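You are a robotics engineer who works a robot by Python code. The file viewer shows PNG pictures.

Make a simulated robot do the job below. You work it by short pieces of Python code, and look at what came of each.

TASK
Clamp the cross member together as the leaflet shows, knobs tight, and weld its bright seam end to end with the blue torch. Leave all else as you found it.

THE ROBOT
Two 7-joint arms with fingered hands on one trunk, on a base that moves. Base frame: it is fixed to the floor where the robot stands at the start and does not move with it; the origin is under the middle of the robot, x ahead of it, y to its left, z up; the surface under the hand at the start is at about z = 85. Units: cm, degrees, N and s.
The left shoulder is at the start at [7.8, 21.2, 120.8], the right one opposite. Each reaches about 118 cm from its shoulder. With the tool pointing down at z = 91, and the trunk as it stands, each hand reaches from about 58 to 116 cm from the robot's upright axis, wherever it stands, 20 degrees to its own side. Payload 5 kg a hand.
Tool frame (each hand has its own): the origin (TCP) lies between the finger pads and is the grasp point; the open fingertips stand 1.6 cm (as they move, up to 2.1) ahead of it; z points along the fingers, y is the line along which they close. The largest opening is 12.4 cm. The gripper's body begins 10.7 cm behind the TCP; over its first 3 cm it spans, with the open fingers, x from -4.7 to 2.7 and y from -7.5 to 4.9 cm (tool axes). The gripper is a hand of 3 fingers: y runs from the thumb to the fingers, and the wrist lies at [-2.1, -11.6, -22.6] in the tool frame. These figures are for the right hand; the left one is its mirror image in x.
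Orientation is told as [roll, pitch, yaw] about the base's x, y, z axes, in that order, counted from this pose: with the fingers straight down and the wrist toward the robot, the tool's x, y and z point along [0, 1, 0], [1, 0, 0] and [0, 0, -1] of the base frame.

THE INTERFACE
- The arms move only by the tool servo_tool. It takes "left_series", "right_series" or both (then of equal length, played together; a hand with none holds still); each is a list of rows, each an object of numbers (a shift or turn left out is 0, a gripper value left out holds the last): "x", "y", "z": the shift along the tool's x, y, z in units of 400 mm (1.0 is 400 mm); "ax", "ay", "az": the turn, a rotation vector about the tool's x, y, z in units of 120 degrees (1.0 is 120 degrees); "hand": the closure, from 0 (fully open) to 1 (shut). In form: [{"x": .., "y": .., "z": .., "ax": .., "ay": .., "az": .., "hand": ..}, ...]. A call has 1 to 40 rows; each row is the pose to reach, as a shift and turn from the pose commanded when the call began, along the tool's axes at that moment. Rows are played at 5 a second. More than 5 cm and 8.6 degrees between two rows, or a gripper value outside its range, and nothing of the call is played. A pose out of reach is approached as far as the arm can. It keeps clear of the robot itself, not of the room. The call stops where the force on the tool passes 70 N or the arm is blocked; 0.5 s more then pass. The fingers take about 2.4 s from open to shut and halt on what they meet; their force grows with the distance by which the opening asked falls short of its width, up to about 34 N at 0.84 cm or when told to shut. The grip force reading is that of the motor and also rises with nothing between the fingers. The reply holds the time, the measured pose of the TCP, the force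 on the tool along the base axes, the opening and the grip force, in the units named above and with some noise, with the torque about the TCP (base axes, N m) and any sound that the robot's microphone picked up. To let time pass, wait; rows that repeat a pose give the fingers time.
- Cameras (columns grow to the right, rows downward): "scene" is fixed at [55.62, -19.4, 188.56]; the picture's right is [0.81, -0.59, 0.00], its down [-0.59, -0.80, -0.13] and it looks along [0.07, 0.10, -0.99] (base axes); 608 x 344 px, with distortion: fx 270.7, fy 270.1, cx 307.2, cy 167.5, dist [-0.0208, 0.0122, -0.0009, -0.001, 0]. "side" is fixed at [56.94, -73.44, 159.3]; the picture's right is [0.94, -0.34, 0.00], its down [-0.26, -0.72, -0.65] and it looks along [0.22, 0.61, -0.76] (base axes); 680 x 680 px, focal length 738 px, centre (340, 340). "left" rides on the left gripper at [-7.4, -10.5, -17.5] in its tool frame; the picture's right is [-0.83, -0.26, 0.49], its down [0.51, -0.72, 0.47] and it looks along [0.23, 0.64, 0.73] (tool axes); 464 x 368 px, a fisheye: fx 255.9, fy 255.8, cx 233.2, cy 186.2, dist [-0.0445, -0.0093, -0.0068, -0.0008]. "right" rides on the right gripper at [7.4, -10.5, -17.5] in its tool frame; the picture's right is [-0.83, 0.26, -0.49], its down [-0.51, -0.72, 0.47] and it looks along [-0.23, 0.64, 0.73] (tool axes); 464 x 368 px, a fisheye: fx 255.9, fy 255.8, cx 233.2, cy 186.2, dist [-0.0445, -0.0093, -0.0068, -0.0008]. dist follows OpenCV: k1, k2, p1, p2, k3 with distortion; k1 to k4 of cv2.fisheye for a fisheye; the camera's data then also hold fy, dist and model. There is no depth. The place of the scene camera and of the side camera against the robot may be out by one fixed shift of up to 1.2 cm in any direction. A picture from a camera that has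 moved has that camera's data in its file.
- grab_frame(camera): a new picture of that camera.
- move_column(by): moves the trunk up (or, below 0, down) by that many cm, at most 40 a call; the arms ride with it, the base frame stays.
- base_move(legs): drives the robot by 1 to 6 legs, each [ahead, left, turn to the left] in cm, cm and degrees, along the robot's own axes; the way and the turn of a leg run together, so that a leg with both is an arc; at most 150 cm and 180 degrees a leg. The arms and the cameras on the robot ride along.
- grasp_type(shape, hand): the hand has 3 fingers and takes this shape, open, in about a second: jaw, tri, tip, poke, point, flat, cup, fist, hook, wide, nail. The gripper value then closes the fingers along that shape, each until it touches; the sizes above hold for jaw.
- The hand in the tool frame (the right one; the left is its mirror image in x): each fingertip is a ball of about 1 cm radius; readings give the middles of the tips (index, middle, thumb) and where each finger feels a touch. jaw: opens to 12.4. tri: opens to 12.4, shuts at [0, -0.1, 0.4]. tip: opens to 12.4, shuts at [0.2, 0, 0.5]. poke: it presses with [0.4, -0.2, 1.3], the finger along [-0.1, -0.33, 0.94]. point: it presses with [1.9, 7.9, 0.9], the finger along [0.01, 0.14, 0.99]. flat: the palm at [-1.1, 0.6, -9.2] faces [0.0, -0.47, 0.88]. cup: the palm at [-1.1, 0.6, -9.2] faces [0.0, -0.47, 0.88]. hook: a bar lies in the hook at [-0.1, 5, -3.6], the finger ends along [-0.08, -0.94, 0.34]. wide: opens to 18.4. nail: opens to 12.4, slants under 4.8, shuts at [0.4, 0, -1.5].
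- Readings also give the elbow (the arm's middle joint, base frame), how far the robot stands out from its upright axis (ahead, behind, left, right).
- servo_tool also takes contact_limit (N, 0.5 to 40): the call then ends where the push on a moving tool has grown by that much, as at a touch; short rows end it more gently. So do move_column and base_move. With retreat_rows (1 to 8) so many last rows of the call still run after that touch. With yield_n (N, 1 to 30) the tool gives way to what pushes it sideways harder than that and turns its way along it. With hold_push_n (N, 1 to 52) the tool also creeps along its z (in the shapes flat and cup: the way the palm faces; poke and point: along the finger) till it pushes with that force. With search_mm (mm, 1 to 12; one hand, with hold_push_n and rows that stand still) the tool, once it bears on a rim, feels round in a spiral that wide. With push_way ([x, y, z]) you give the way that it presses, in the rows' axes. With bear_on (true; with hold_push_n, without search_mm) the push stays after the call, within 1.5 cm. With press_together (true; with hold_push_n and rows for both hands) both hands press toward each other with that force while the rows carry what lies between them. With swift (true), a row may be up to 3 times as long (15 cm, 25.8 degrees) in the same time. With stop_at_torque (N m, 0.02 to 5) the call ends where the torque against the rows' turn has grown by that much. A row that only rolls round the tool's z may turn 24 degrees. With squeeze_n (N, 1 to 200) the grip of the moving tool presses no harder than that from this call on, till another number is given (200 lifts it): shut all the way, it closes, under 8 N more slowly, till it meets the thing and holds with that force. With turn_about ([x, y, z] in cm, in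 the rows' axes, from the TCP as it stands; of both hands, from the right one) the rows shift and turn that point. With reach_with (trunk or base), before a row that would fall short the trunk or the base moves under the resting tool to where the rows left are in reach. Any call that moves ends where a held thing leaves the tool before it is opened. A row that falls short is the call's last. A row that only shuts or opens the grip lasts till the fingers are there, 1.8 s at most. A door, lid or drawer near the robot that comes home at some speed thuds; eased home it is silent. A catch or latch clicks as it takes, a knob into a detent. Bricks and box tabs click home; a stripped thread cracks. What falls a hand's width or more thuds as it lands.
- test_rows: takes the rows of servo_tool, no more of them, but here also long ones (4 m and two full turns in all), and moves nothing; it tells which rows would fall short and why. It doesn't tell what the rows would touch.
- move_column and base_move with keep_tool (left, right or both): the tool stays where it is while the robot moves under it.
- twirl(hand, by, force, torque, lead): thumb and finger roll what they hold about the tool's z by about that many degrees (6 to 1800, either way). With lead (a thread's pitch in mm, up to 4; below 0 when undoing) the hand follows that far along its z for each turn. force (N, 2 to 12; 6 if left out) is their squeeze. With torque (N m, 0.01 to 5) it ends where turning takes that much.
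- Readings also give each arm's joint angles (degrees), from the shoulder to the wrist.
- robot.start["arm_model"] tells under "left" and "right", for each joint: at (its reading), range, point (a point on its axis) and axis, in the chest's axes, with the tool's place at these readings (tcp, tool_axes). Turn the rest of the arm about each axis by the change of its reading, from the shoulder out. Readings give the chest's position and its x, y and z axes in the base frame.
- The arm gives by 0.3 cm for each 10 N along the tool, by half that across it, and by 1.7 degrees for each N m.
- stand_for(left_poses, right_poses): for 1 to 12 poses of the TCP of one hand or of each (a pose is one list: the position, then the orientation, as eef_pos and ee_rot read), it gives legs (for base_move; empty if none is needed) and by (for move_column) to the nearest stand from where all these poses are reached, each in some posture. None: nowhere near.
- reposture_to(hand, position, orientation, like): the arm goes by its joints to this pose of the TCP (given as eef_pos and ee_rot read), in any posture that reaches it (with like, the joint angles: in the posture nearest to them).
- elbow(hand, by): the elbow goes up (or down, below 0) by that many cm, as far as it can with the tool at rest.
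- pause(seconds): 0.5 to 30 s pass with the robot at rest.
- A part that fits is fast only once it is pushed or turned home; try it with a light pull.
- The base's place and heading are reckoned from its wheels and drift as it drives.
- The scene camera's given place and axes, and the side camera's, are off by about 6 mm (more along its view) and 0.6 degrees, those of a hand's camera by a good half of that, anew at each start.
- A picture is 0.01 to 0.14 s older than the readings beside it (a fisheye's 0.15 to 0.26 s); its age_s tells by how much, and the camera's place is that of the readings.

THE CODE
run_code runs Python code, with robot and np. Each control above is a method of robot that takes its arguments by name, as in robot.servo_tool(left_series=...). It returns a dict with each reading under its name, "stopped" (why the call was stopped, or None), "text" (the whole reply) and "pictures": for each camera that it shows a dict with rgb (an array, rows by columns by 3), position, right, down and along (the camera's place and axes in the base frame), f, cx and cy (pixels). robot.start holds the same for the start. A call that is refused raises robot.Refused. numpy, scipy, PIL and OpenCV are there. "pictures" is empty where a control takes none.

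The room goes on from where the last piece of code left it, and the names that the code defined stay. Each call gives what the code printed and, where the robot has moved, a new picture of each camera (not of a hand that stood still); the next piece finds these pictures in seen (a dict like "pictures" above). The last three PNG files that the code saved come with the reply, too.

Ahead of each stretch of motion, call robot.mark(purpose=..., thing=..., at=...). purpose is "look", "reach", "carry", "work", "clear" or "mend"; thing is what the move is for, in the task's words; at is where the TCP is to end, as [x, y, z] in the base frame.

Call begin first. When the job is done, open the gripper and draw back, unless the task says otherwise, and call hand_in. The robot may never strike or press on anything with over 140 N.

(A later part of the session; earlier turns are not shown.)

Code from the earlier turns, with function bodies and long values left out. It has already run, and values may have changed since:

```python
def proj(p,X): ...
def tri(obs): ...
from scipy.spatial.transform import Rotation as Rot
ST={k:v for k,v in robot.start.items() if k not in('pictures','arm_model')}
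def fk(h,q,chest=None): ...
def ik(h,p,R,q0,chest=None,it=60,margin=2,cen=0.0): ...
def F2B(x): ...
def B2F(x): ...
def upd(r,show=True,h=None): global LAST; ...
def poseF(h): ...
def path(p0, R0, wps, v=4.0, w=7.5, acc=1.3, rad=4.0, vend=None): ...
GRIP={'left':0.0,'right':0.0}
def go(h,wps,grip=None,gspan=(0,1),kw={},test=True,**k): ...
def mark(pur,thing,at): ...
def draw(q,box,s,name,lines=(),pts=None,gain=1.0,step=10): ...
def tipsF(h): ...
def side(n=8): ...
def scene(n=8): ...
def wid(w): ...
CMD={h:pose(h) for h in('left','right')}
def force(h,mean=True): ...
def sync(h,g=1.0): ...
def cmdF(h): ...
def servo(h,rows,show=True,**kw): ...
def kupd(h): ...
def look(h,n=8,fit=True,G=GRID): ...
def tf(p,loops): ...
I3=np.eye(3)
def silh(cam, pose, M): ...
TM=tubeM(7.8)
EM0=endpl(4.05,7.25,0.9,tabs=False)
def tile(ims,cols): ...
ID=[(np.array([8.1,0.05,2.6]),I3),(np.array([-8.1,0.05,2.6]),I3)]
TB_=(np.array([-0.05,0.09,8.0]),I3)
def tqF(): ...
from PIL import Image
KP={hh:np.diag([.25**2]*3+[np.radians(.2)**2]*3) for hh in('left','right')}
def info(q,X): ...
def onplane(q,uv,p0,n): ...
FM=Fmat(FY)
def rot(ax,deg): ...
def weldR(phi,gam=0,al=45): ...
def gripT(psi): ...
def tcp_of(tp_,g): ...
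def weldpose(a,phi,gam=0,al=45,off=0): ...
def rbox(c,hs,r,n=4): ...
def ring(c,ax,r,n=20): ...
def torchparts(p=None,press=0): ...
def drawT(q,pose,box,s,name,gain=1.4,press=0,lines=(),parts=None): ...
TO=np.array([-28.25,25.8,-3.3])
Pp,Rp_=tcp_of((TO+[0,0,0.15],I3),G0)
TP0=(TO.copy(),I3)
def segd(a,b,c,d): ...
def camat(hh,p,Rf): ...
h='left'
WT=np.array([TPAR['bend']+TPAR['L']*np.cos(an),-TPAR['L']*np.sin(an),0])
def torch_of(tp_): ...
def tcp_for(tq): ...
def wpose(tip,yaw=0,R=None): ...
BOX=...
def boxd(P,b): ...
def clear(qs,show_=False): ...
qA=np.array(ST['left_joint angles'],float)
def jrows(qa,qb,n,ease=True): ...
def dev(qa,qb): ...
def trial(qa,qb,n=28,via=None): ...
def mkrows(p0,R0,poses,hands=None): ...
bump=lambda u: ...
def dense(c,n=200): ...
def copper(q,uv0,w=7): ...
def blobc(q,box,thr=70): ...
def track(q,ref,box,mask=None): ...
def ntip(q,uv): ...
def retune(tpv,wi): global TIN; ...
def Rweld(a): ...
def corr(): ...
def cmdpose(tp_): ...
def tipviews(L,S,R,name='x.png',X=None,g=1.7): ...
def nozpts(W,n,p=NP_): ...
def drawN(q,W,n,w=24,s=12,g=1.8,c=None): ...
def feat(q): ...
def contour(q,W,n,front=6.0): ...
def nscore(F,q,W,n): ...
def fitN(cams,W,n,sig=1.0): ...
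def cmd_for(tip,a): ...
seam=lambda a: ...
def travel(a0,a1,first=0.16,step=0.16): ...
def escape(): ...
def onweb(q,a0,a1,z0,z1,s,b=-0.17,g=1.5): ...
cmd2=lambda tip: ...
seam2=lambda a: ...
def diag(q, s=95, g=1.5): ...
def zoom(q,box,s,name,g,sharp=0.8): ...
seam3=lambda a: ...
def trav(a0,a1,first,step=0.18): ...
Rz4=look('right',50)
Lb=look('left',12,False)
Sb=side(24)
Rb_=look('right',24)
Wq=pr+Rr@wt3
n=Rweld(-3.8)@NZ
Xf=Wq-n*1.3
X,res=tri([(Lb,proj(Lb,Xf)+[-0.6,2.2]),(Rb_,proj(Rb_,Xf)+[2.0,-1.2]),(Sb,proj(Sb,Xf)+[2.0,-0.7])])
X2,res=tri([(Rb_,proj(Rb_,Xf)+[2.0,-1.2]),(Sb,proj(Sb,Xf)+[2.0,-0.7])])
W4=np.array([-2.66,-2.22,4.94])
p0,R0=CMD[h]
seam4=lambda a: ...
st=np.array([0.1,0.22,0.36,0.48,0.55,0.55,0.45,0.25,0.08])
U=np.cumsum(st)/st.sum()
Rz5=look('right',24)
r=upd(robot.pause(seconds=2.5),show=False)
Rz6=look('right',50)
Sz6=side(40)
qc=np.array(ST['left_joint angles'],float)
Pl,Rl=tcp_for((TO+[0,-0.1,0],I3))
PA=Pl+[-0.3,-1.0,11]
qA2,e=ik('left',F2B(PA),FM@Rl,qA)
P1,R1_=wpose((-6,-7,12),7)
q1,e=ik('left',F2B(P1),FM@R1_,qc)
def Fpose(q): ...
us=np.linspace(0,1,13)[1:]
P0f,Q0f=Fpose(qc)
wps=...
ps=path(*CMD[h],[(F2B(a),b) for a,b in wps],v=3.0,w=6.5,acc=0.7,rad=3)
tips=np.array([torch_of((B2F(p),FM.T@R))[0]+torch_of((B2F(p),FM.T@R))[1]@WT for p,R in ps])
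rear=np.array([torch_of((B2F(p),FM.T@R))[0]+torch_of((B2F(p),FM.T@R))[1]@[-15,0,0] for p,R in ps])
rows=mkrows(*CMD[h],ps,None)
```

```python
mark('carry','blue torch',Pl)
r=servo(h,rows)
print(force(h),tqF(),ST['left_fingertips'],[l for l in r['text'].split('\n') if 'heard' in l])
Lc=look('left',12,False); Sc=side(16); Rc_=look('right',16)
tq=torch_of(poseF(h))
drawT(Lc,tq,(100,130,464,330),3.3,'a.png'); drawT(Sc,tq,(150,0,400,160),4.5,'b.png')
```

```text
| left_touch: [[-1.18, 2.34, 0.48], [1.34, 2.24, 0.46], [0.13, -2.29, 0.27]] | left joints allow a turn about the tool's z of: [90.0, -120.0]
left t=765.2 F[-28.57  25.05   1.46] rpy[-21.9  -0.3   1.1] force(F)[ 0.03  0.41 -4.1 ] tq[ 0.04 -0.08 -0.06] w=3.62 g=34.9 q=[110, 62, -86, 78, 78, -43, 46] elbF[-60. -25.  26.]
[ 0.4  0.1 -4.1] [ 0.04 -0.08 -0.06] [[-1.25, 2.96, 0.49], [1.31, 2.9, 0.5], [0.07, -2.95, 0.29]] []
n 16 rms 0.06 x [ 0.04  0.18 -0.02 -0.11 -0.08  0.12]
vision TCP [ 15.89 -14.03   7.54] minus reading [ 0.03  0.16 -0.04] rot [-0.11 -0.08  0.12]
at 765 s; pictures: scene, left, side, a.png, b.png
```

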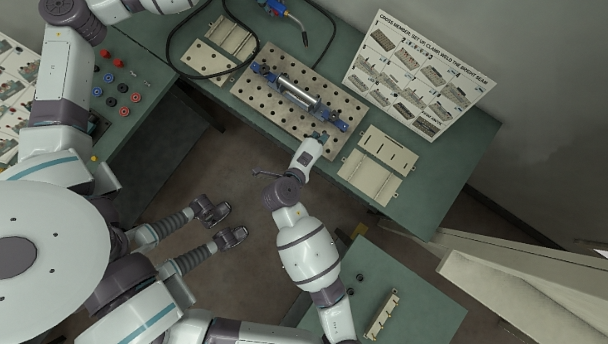

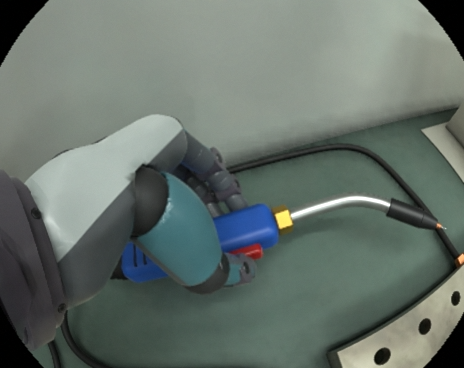

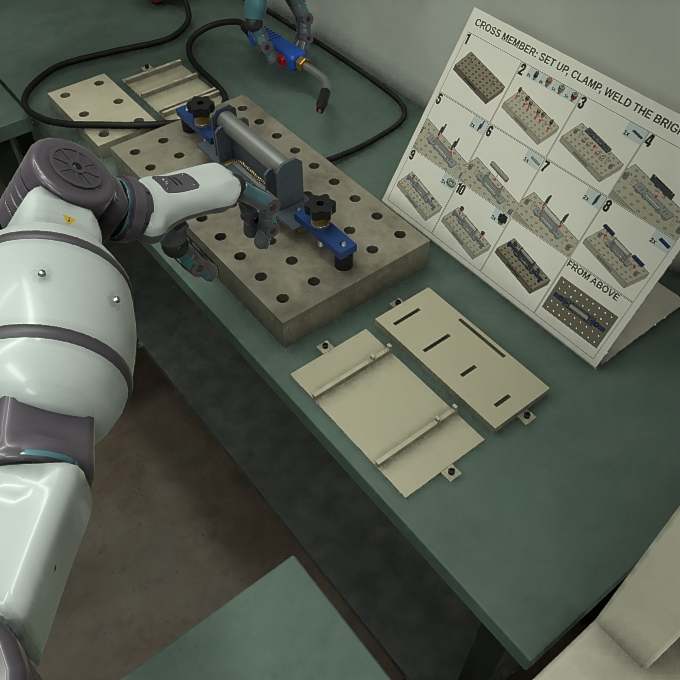

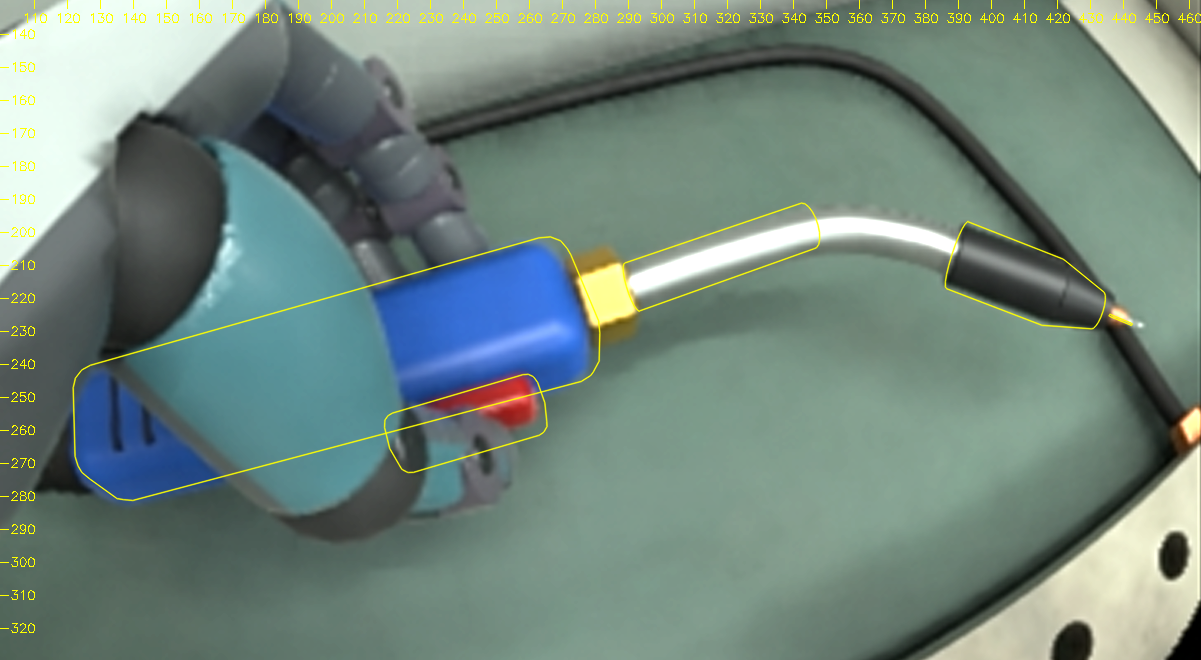

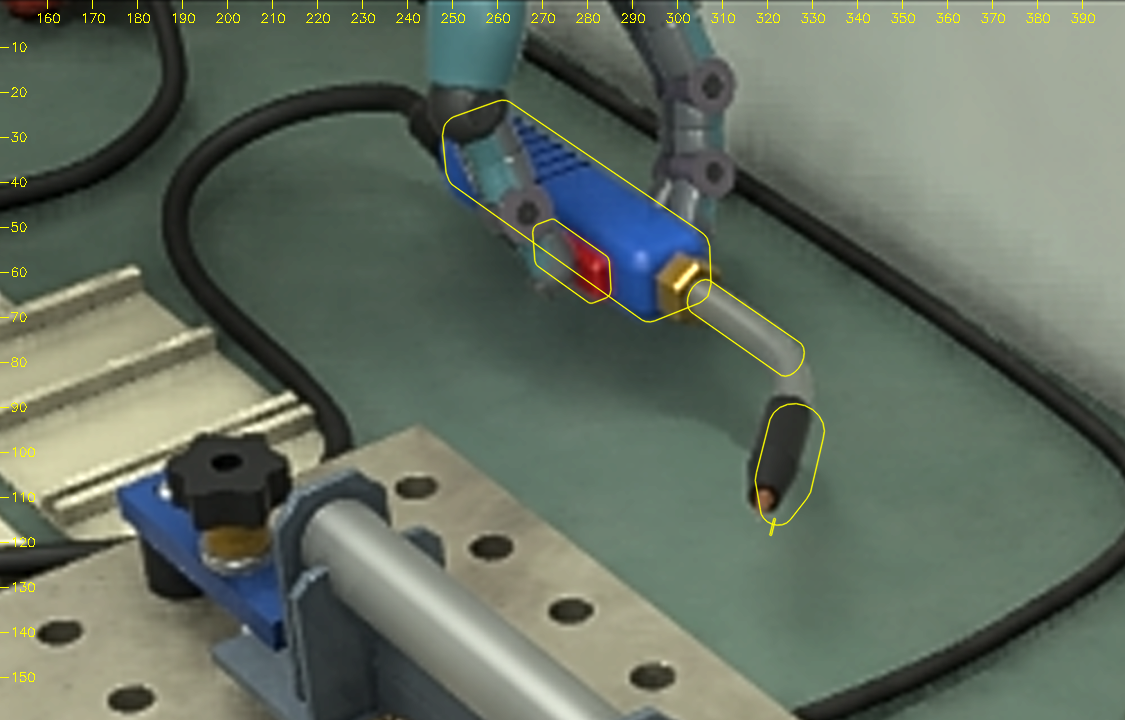

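```python
import inspect
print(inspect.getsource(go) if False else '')
print('cmd', cmdF(h)); print('pose', poseF(h)); print('Pl', Pl)
print(GRIP)
print(force(h))
print(torch_of(poseF(h)))
q=side(3); 
print(type(q), q.keys() if hasattr(q,'keys') else '')
from PIL import Image
Image.fromarray(np.clip(q['rgb'],0,255).astype('uint8')).save('side_now.png')
q2=scene(3)
Image.fromarray(np.clip(q2['rgb'],0,255).astype('uint8')).resize((1216,688)).save('scene_now.png')
q3=look('left',3,False)
Image.fromarray(np.clip(q3['rgb'],0,255).astype('uint8')).resize((928,736)).save('left_now.png')
```

```text
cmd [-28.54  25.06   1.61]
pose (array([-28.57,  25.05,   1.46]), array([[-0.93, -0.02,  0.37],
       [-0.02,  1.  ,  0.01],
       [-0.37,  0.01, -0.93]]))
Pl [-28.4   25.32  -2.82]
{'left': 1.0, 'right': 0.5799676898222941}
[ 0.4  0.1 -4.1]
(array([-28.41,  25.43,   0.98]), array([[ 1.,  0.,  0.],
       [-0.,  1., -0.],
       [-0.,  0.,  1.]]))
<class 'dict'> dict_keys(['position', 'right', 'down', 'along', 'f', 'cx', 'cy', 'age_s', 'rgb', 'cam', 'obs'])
at 765 s; pictures: side_now.png, scene_now.png, left_now.png
```

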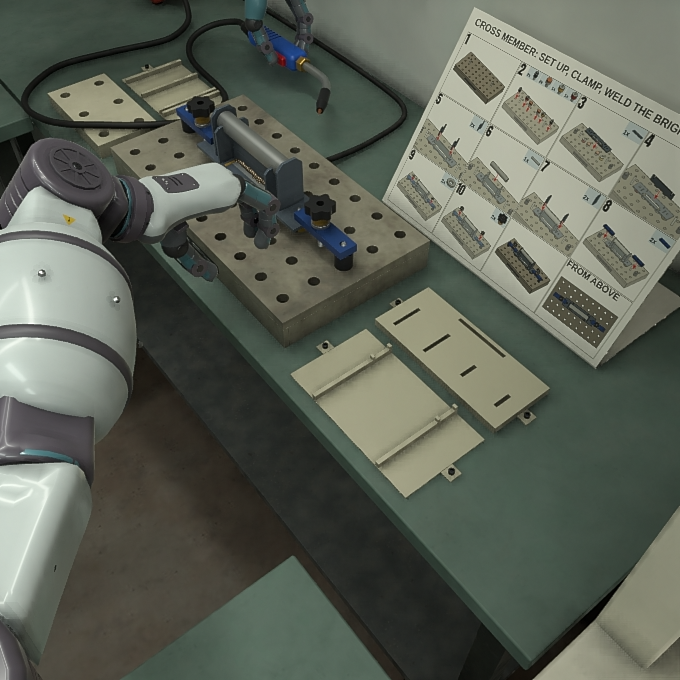

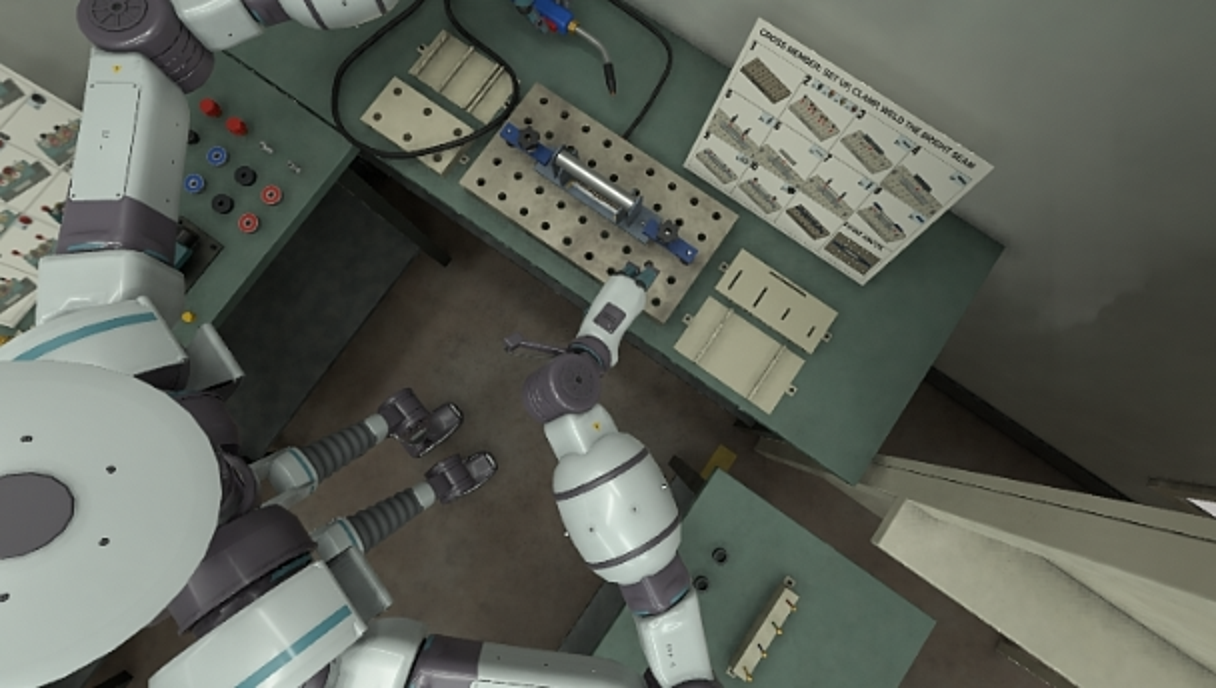

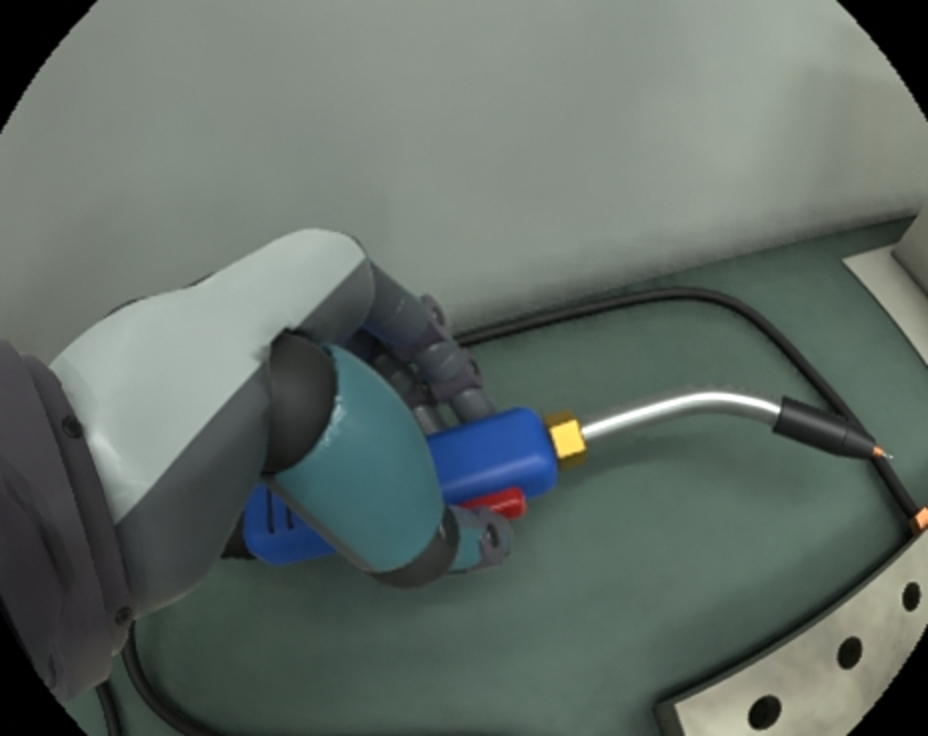

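```python
mark('carry','blue torch',Pl)
r=go(h,[(Pl+np.array([0,0,-0.15]),None)],v=2.5,kw=dict(contact_limit=6))
try: print(r['text'])
except Exception as e: print(r)
print('cmd',cmdF(h),'pose',poseF(h)[0],'force',force(h))
print(torch_of(poseF(h)))
print(tipsF(h))
```

```text
| left_touch: [[-1.2, 2.3, 0.48], [1.26, 2.25, 0.41], [0.0, -2.35, 0.33]] | left joints allow a turn about the tool's z of: [80.0, -120.0]
left t=767.4 F[-28.41  25.48  -2.65] rpy[-21.9  -0.5   1.3] force(F)[0.9  2.13 1.7 ] tq[ 0.05  0.03 -0.12] w=3.64 g=33.9 q=[107, 61, -87, 76, 77, -39, 46] elbF[-59. -25.  25.]
cmd-meas gap [-0.02  0.13  0.28]
clock: 767.4
left_eef_pos: [91.32, 47.35, 87.35]
left_ee_rot: [-21.9, -0.5, 19.2]
left_wrist_force: [2.3, -0.2, 1.7]
left_ft_torque: [0.04, -0.04, -0.12]
left_gripper_width: 3.64
left_grasp_force: 33.9
left_shape: tri
left_fingertips: [[-1.25, 2.96, 0.49], [1.26, 2.94, 0.37], [-0.01, -2.99, 0.37]]
left_touch: [[-1.2, 2.3, 0.48], [1.26, 2.25, 0.41], [0.0, -2.35, 0.33]]
left_joint angles: [107.0, 60.7, -86.6, 75.5, 77.2, -38.9, 46.2]
left_elbow: [34.31, 61.04, 114.52]
right_eef_pos: [67.32, -7.04, 97.57]
right_ee_rot: [0.0, -17.7, 16.7]
right_wrist_force: [0.5, 0.4, -0.6]
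right_ft_torque: [-0.02, -0.03, 0.01]
right_gripper_width: 5.18
right_grasp_force: 0.0
right_shape: tri
right_fingertips: [[1.2, 3.56, 0.49], [-1.28, 3.55, 0.48], [0.08, -3.68, 0.42]]
right_joint angles: [108.2, 52.4, -84.1, 132.4, 31.8, -69.5, 71.7]
right_elbow: [39.24, -57.2, 114.5]
left joints allow a turn about the tool's z of: [80.0, -120.0]
trunk travel left (down, up): [-39.5, 16.8]
robot x, y, heading: [0.26, -0.07, -0.3]
stands out: [98.1, 27.2, 68.8, 64.9]
chest position: [6.13, -0.05, 121.25]
chest axes: [[0.8673, 0.0, -0.4978], [0.0001, 1.0, 0.0001], [0.4978, -0.0002, 0.8673]]
cmd [-28.42  25.43  -2.74] pose [-28.41  25.48  -2.65] force [ 2.3 -0.2  1.7]
(array([-28.26,  25.86,  -3.13]), array([[ 1.  , -0.  ,  0.  ],
       [ 0.  ,  1.  , -0.01],
       [-0.  ,  0.01,  1.  ]]))
[[-27.14  28.47  -2.61]
 [-29.51  28.4   -3.44]
 [-28.2   22.5   -3.02]]
at 767 s; pictures: scene, left, side
```

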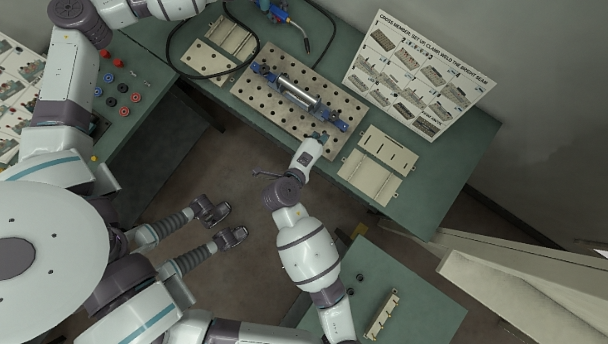

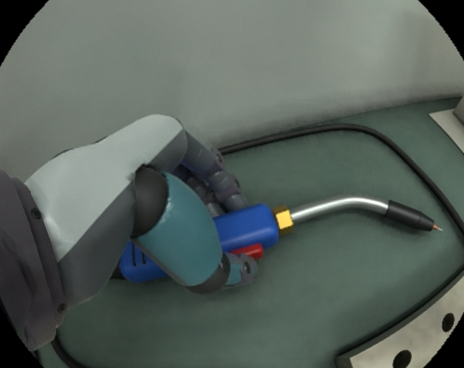

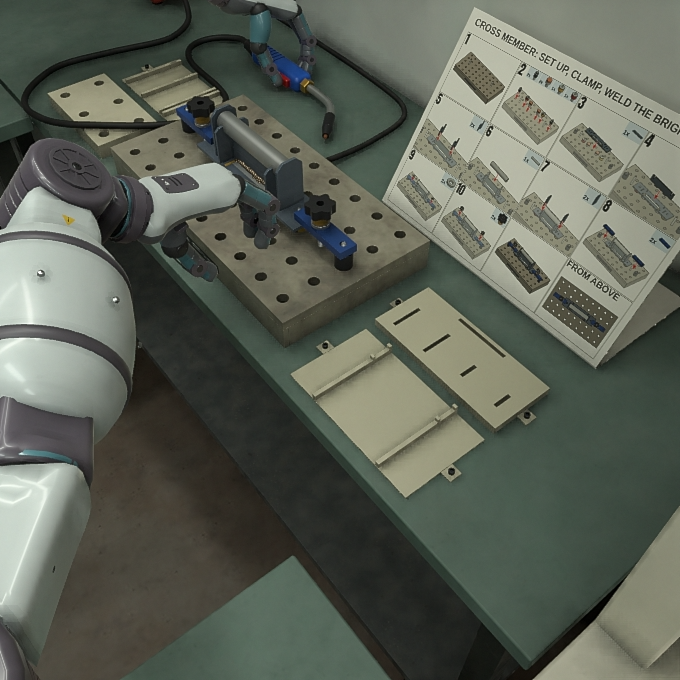

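```python
mark('clear','blue torch',np.array([-31.,22.,13.]))
g=wid(7.0); print(g)
r=servo(h,[dict(hand=float(g))]*1)
print(r['text'][:400])
sync(h)
print('cmd',cmdF(h),'pose',poseF(h)[0],'force',force(h))
print(tipsF(h))
```

```text
0.4345718901453959
  | left_mean force: [-0.04, 0.15, -0.08] | right_mean force: [-0.02, -0.19, 0.01] | left joints allow a turn about the tool's z of: [80.0, -120.0]
left t=769.9 F[-28.42  25.46  -2.61] rpy[-21.8  -0.3   1.3] force(F)[-0.16  0.01 -0.08] tq[-0.01  0.01 -0.01] w=7.11 g=0.1 q=[107, 61, -86, 76, 77, -39, 46] elbF[-59. -25.  25.]
clock: 769.9
left_eef_pos: [91.3, 47.35, 87.39]
left_ee_rot: [-21.8, -0.3, 19.2]
left_wrist_force: [0.6, 0.0, -0.6]
left_mean force: [-0.04, 0.15, -0.08]
left_ft_torque: [0.01, 0.01, -0.01]
left_gripper_width: 7.11
left_grasp_force: 0.1
left_shape: tri
left_fingertips: [[-1.14, 4.56, 0.43], [1.29, 4.49, 0.47], [0.05, -4.72, 0.31]]
left_joint angles: [107.1, 60.6, -86.5, 75.5, 77.1, -39.2, 46.2]
le
cmd [-28.42  25.46  -2.61] pose [-28.42  25.46  -2.61] force [-0.04  0.15 -0.08]
[[-27.31  30.05  -2.56]
 [-29.55  29.93  -3.5 ]
 [-28.24  20.75  -2.94]]
at 770 s; pictures: scene, left, side
```

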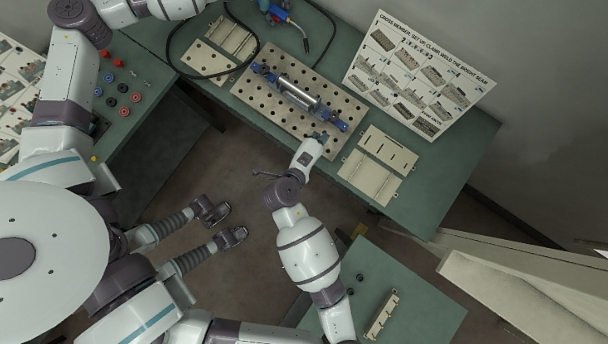

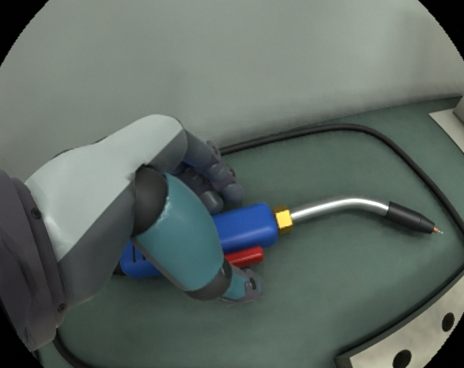

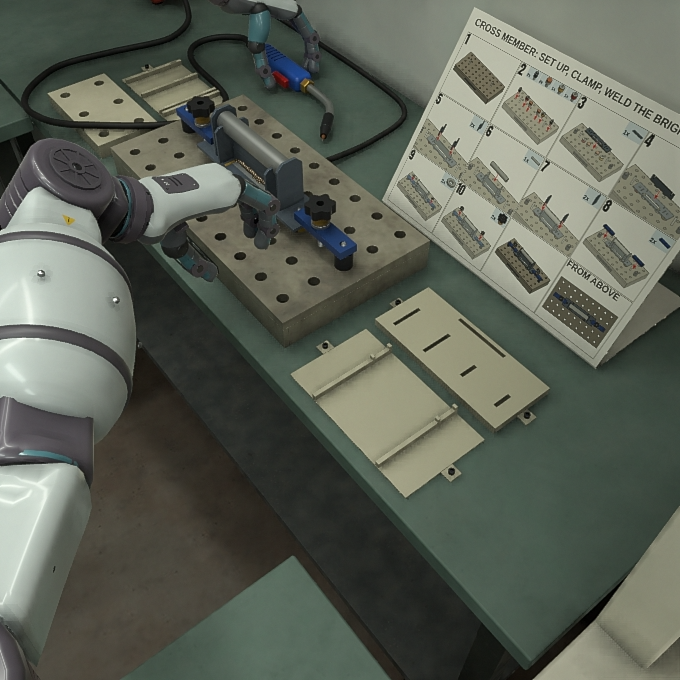

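```python
p0=cmdF(h)
r=go(h,[(p0+np.array([-1.6,0,6.0]),None),(np.array([-32.,21.,14.]),None)],v=14)
print('cmd',cmdF(h),'pose',poseF(h)[0],'force',force(h))
qr=look('right',6,False)
Image.fromarray(np.clip(qr['rgb'],0,255).astype('uint8')).resize((1392,1104),Image.LANCZOS).save('right_now.png')
qs=side(4)
try:
    drawT(qs,TP0,(200,10,380,160),5,'torch_side.png')
except Exception as e:
    print('err',e)
```

```text
| left joints allow a turn about the tool's z of: [120.0, -140.0]
left t=771.9 F[-32.03  21.14  13.79] rpy[-21.8  -0.3   1.3] force(F)[0.18 0.89 0.3 ] tq[ 0.02  0.   -0.05] w=7.11 g=0.1 q=[117, 69, -82, 86, 80, -53, 46] elbF[-64. -29.  30.]
cmd [-32.02  21.07  13.89] pose [-32.03  21.14  13.79] force [0.9 0.1 0.3]
at 772 s; pictures: scene, left, side, right_now.png, torch_side.png
```

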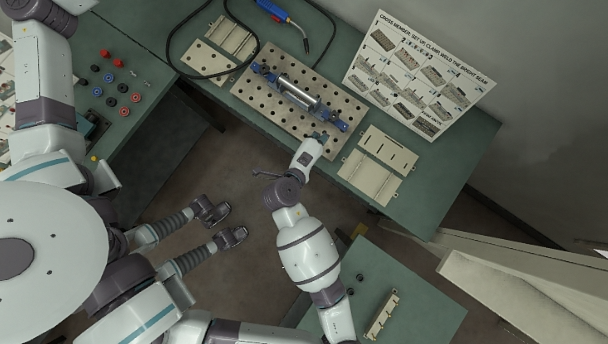

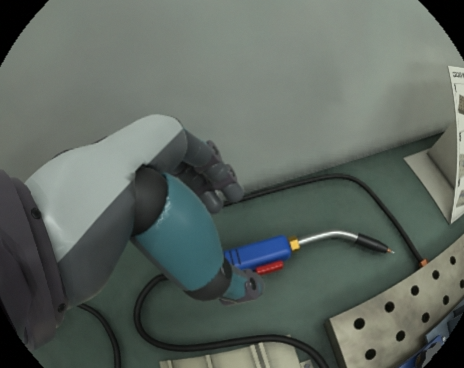

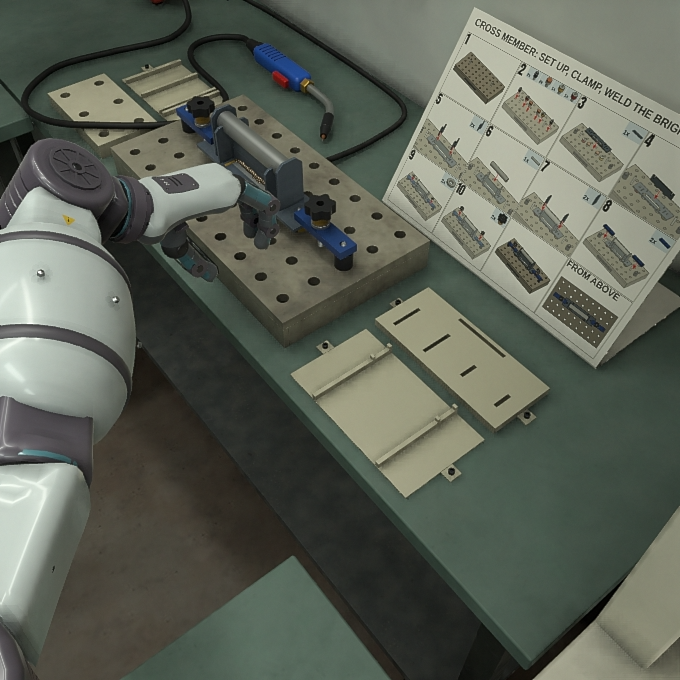

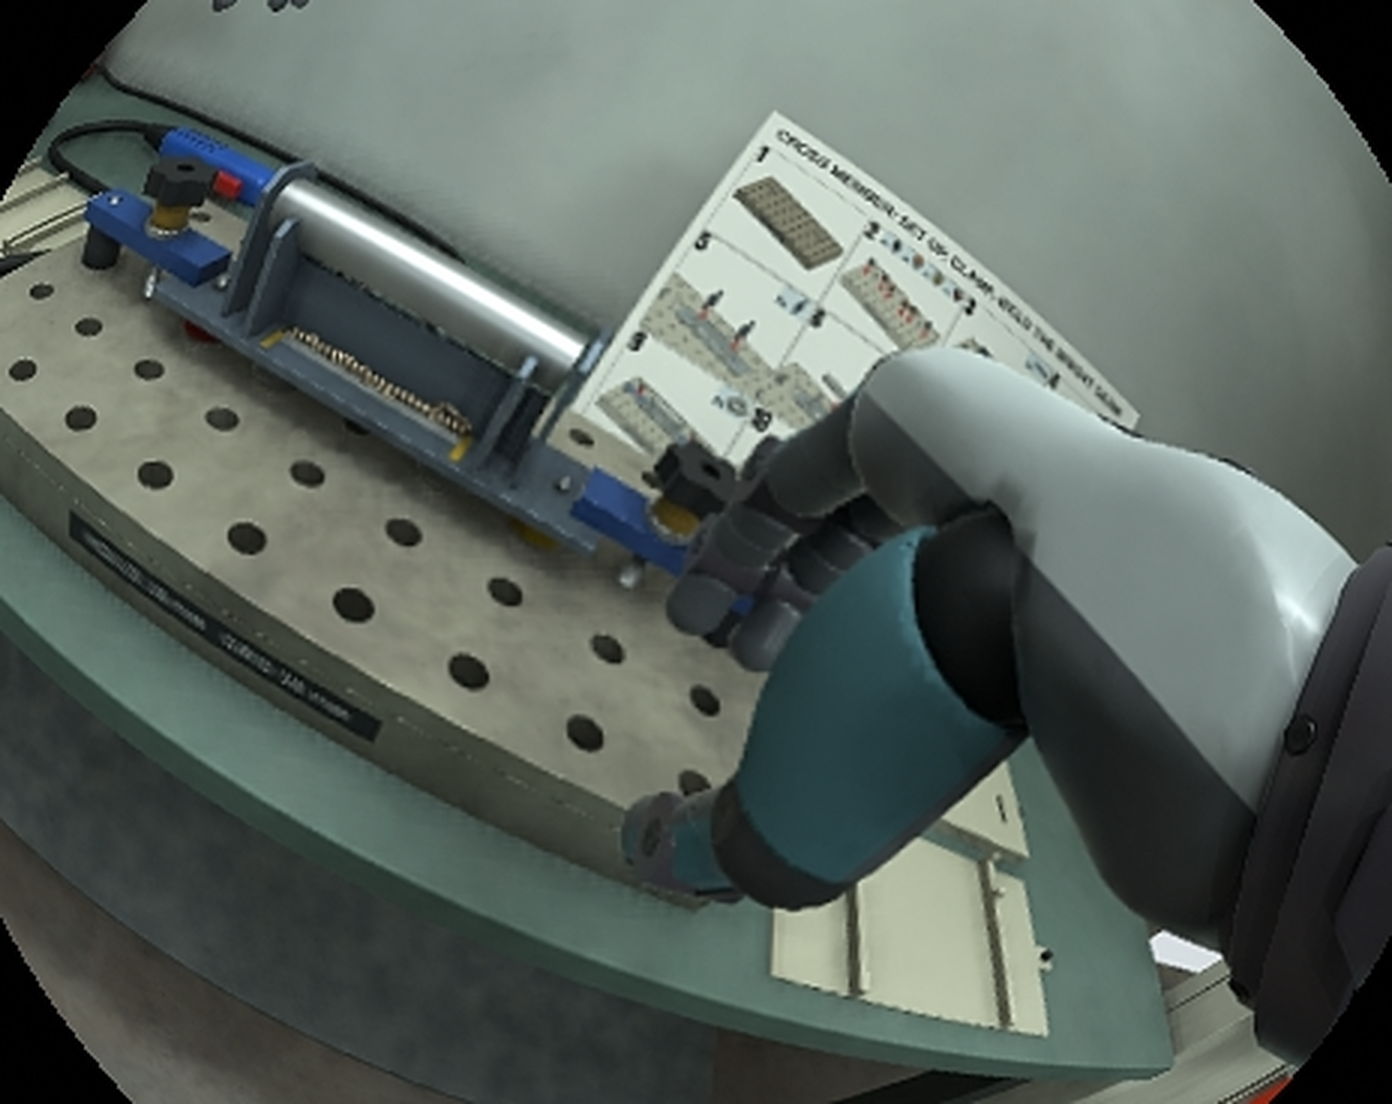

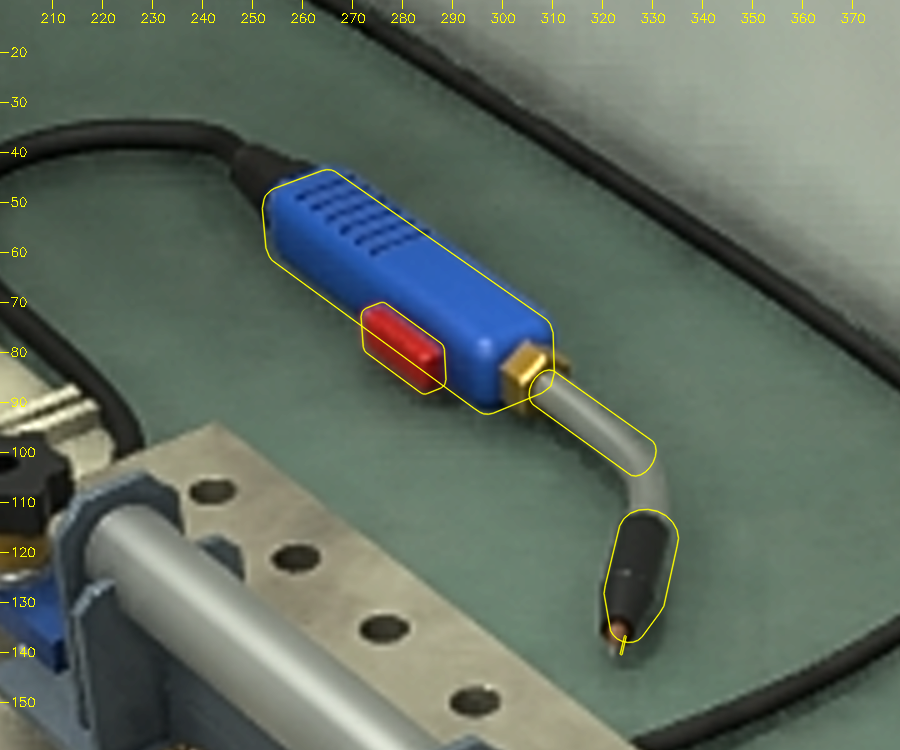

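```python
st=robot.start['pictures']
print(st.keys())
a=np.clip(st['scene']['rgb'],0,255).astype('uint8'); b=np.clip(scene(4)['rgb'],0,255).astype('uint8')
Image.fromarray(np.vstack([a,b])).resize((1216,1376),Image.LANCZOS).save('cmp_scene.png')
a=np.clip(st['side']['rgb'],0,255).astype('uint8'); b=np.clip(side(4)['rgb'],0,255).astype('uint8')
Image.fromarray(np.hstack([a,b])).save('cmp_side.png')
qr=look('right',10,True)
im=onweb(qr,-6.5,6.5,1.2,4.6,95)
print(type(im), getattr(im,'shape',None))
qs=side(10)
im2=onweb(qs,-6.5,6.5,1.2,4.6,95)
try:
    A_=np.asarray(im); B_=np.asarray(im2)
    Image.fromarray(np.clip(np.vstack([A_,B_]),0,255).astype('uint8')).save('bead_final.png')
except Exception as e: print('err',e)
```

```text
dict_keys(['scene', 'right', 'left', 'side'])
n 16 rms 0.06 x [-0.07  0.15  0.02 -0.09 -0.16  0.08]
vision TCP [ 15.9  -14.1    7.57] minus reading [-0.05  0.14  0.02] rot [-0.09 -0.16  0.08]
<class 'numpy.ndarray'> (322, 1235, 3)
at 772 s; pictures: cmp_scene.png, cmp_side.png, bead_final.png
```

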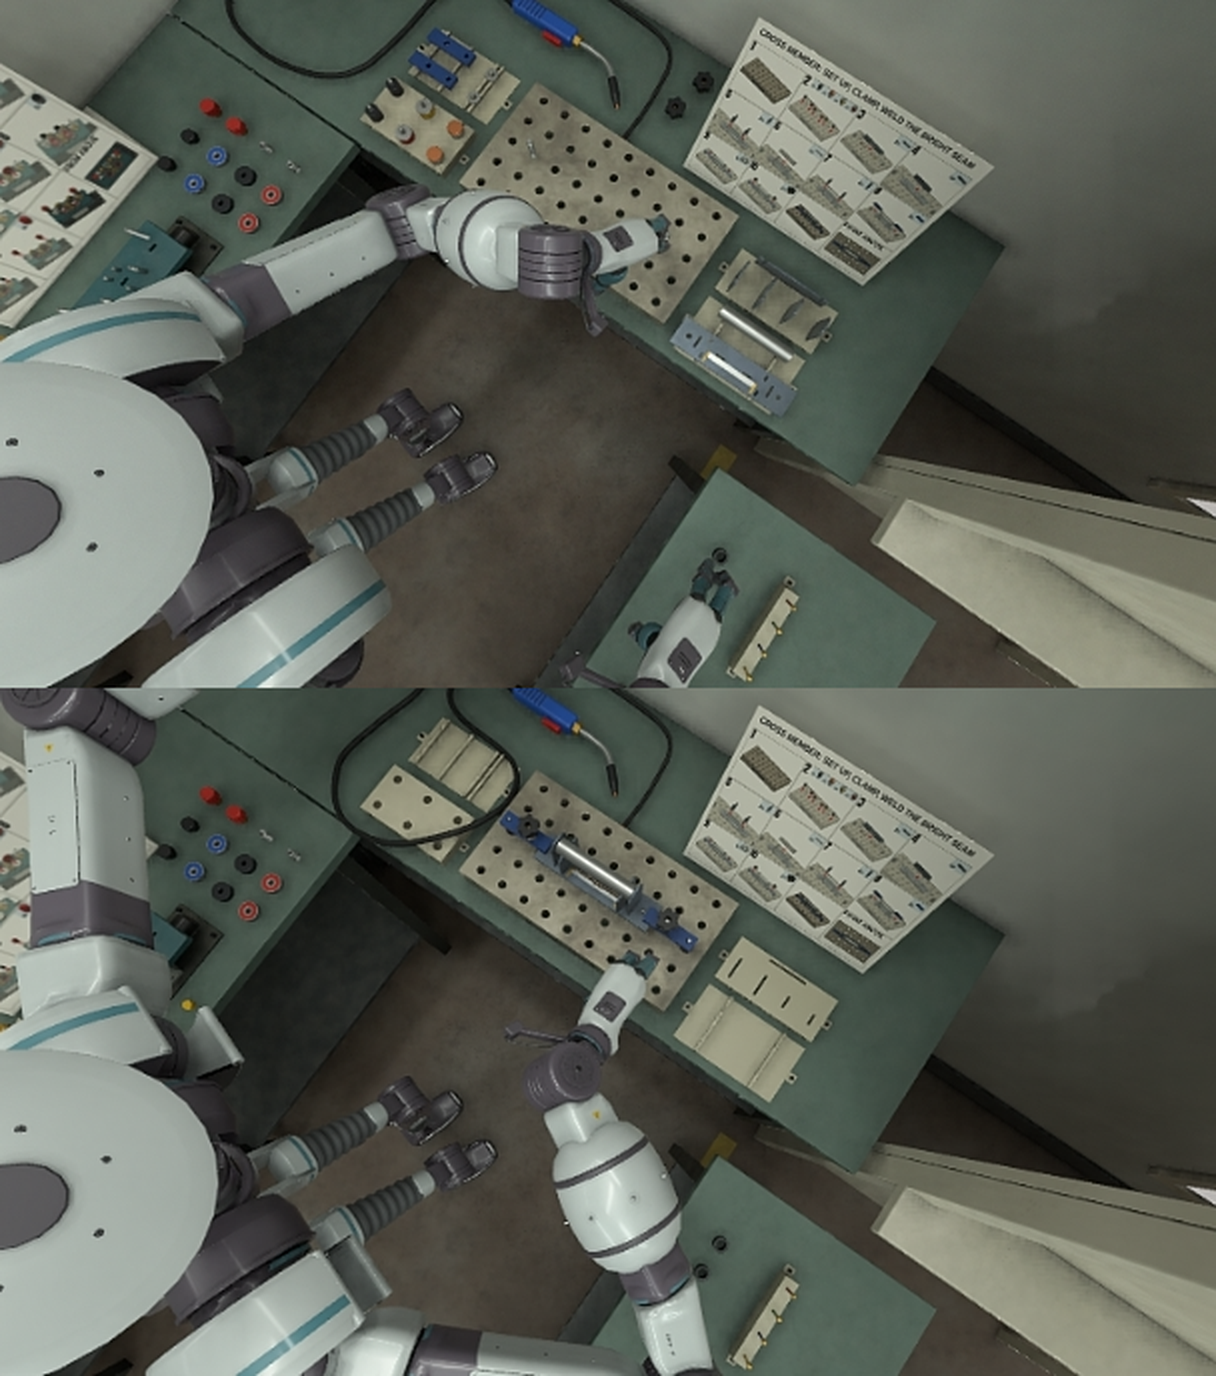

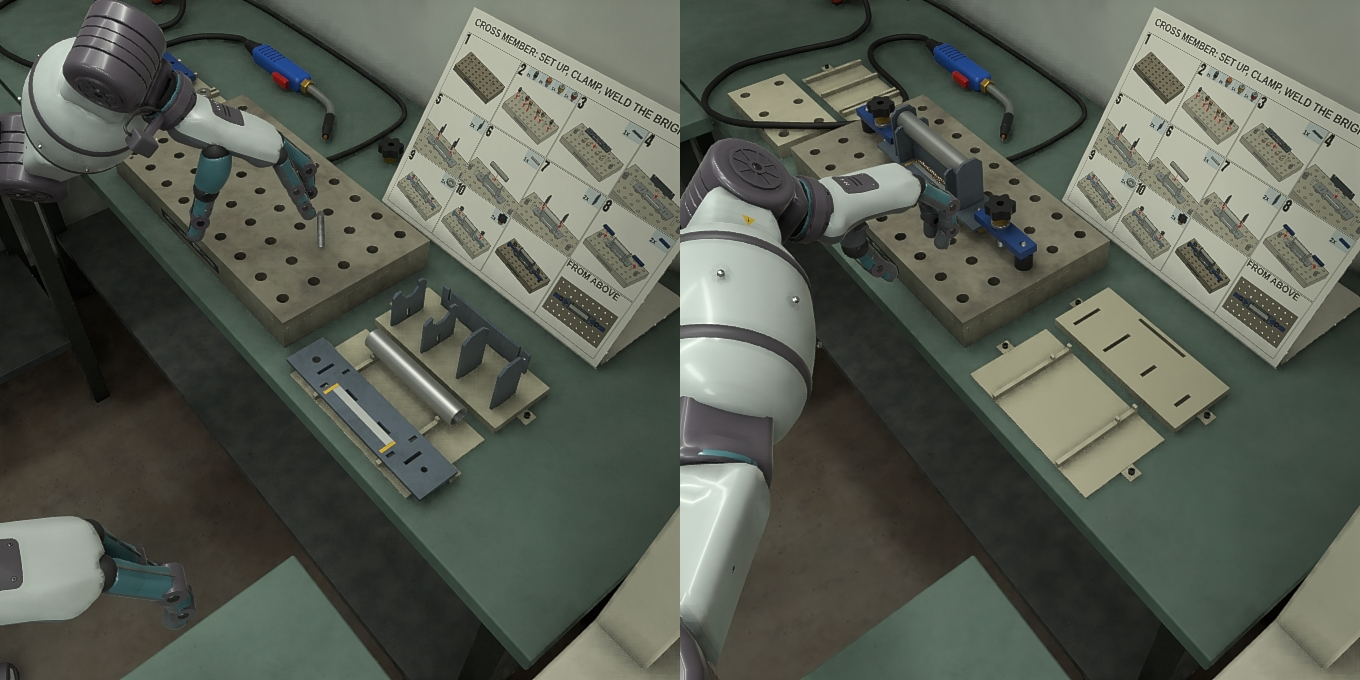

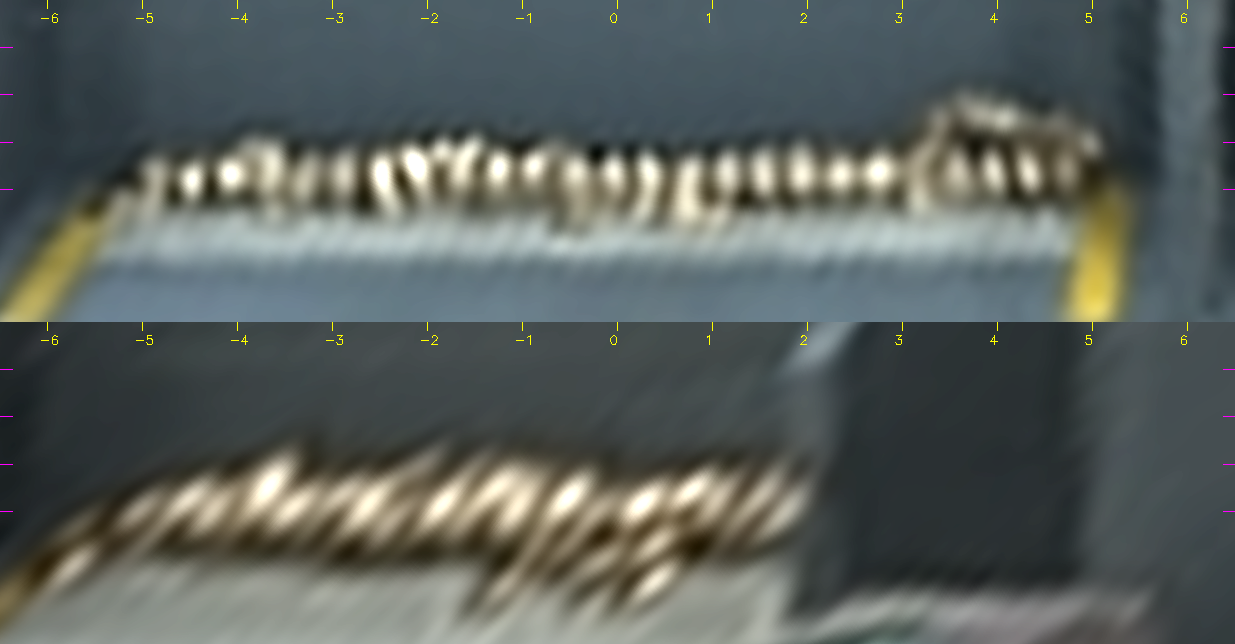

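```python
tg=np.array([18.,-22.,17.])
mark('clear','cross member',tg)
sync('right')
r=go('right',[(tg,None)],v=12)
print(poseF('right')[0],force('right'))
qs=side(8)
ln=sum([tf(e,silh(qs,e,EM0)) for e in ID],[])+tf(TB_,TM(qs,TB_))
draw(qs,(160,80,380,290),5,'final_side.png',lines=ln)
draw(qs,(160,80,380,290),5,'final_side_raw.png')
qr=look('right',6,False)
Image.fromarray(np.clip(qr['rgb'],0,255).astype('uint8')).resize((1392,1104),Image.LANCZOS).save('right_now.png')
```

```text
| right joints allow a turn about the tool's z of: [90.0, -240.0]
right t=773.6 F[ 18.18 -21.7   17.23] rpy[  0.3 -17.7  -1.2] force(F)[-0.15 -0.48  0.3 ] tq[ 0.01 -0.    0.03] w=5.18 g=0.1 q=[117, 61, -78, 142, 46, -74, 69] elbF[ 58. -62.  29.]
cmd-meas gap [0.18 0.3  0.23]
[ 18.18 -21.7   17.23] [-0.5  0.   0.3]
at 774 s; pictures: scene, right, side, final_side.png, final_side_raw.png, right_now.png
```

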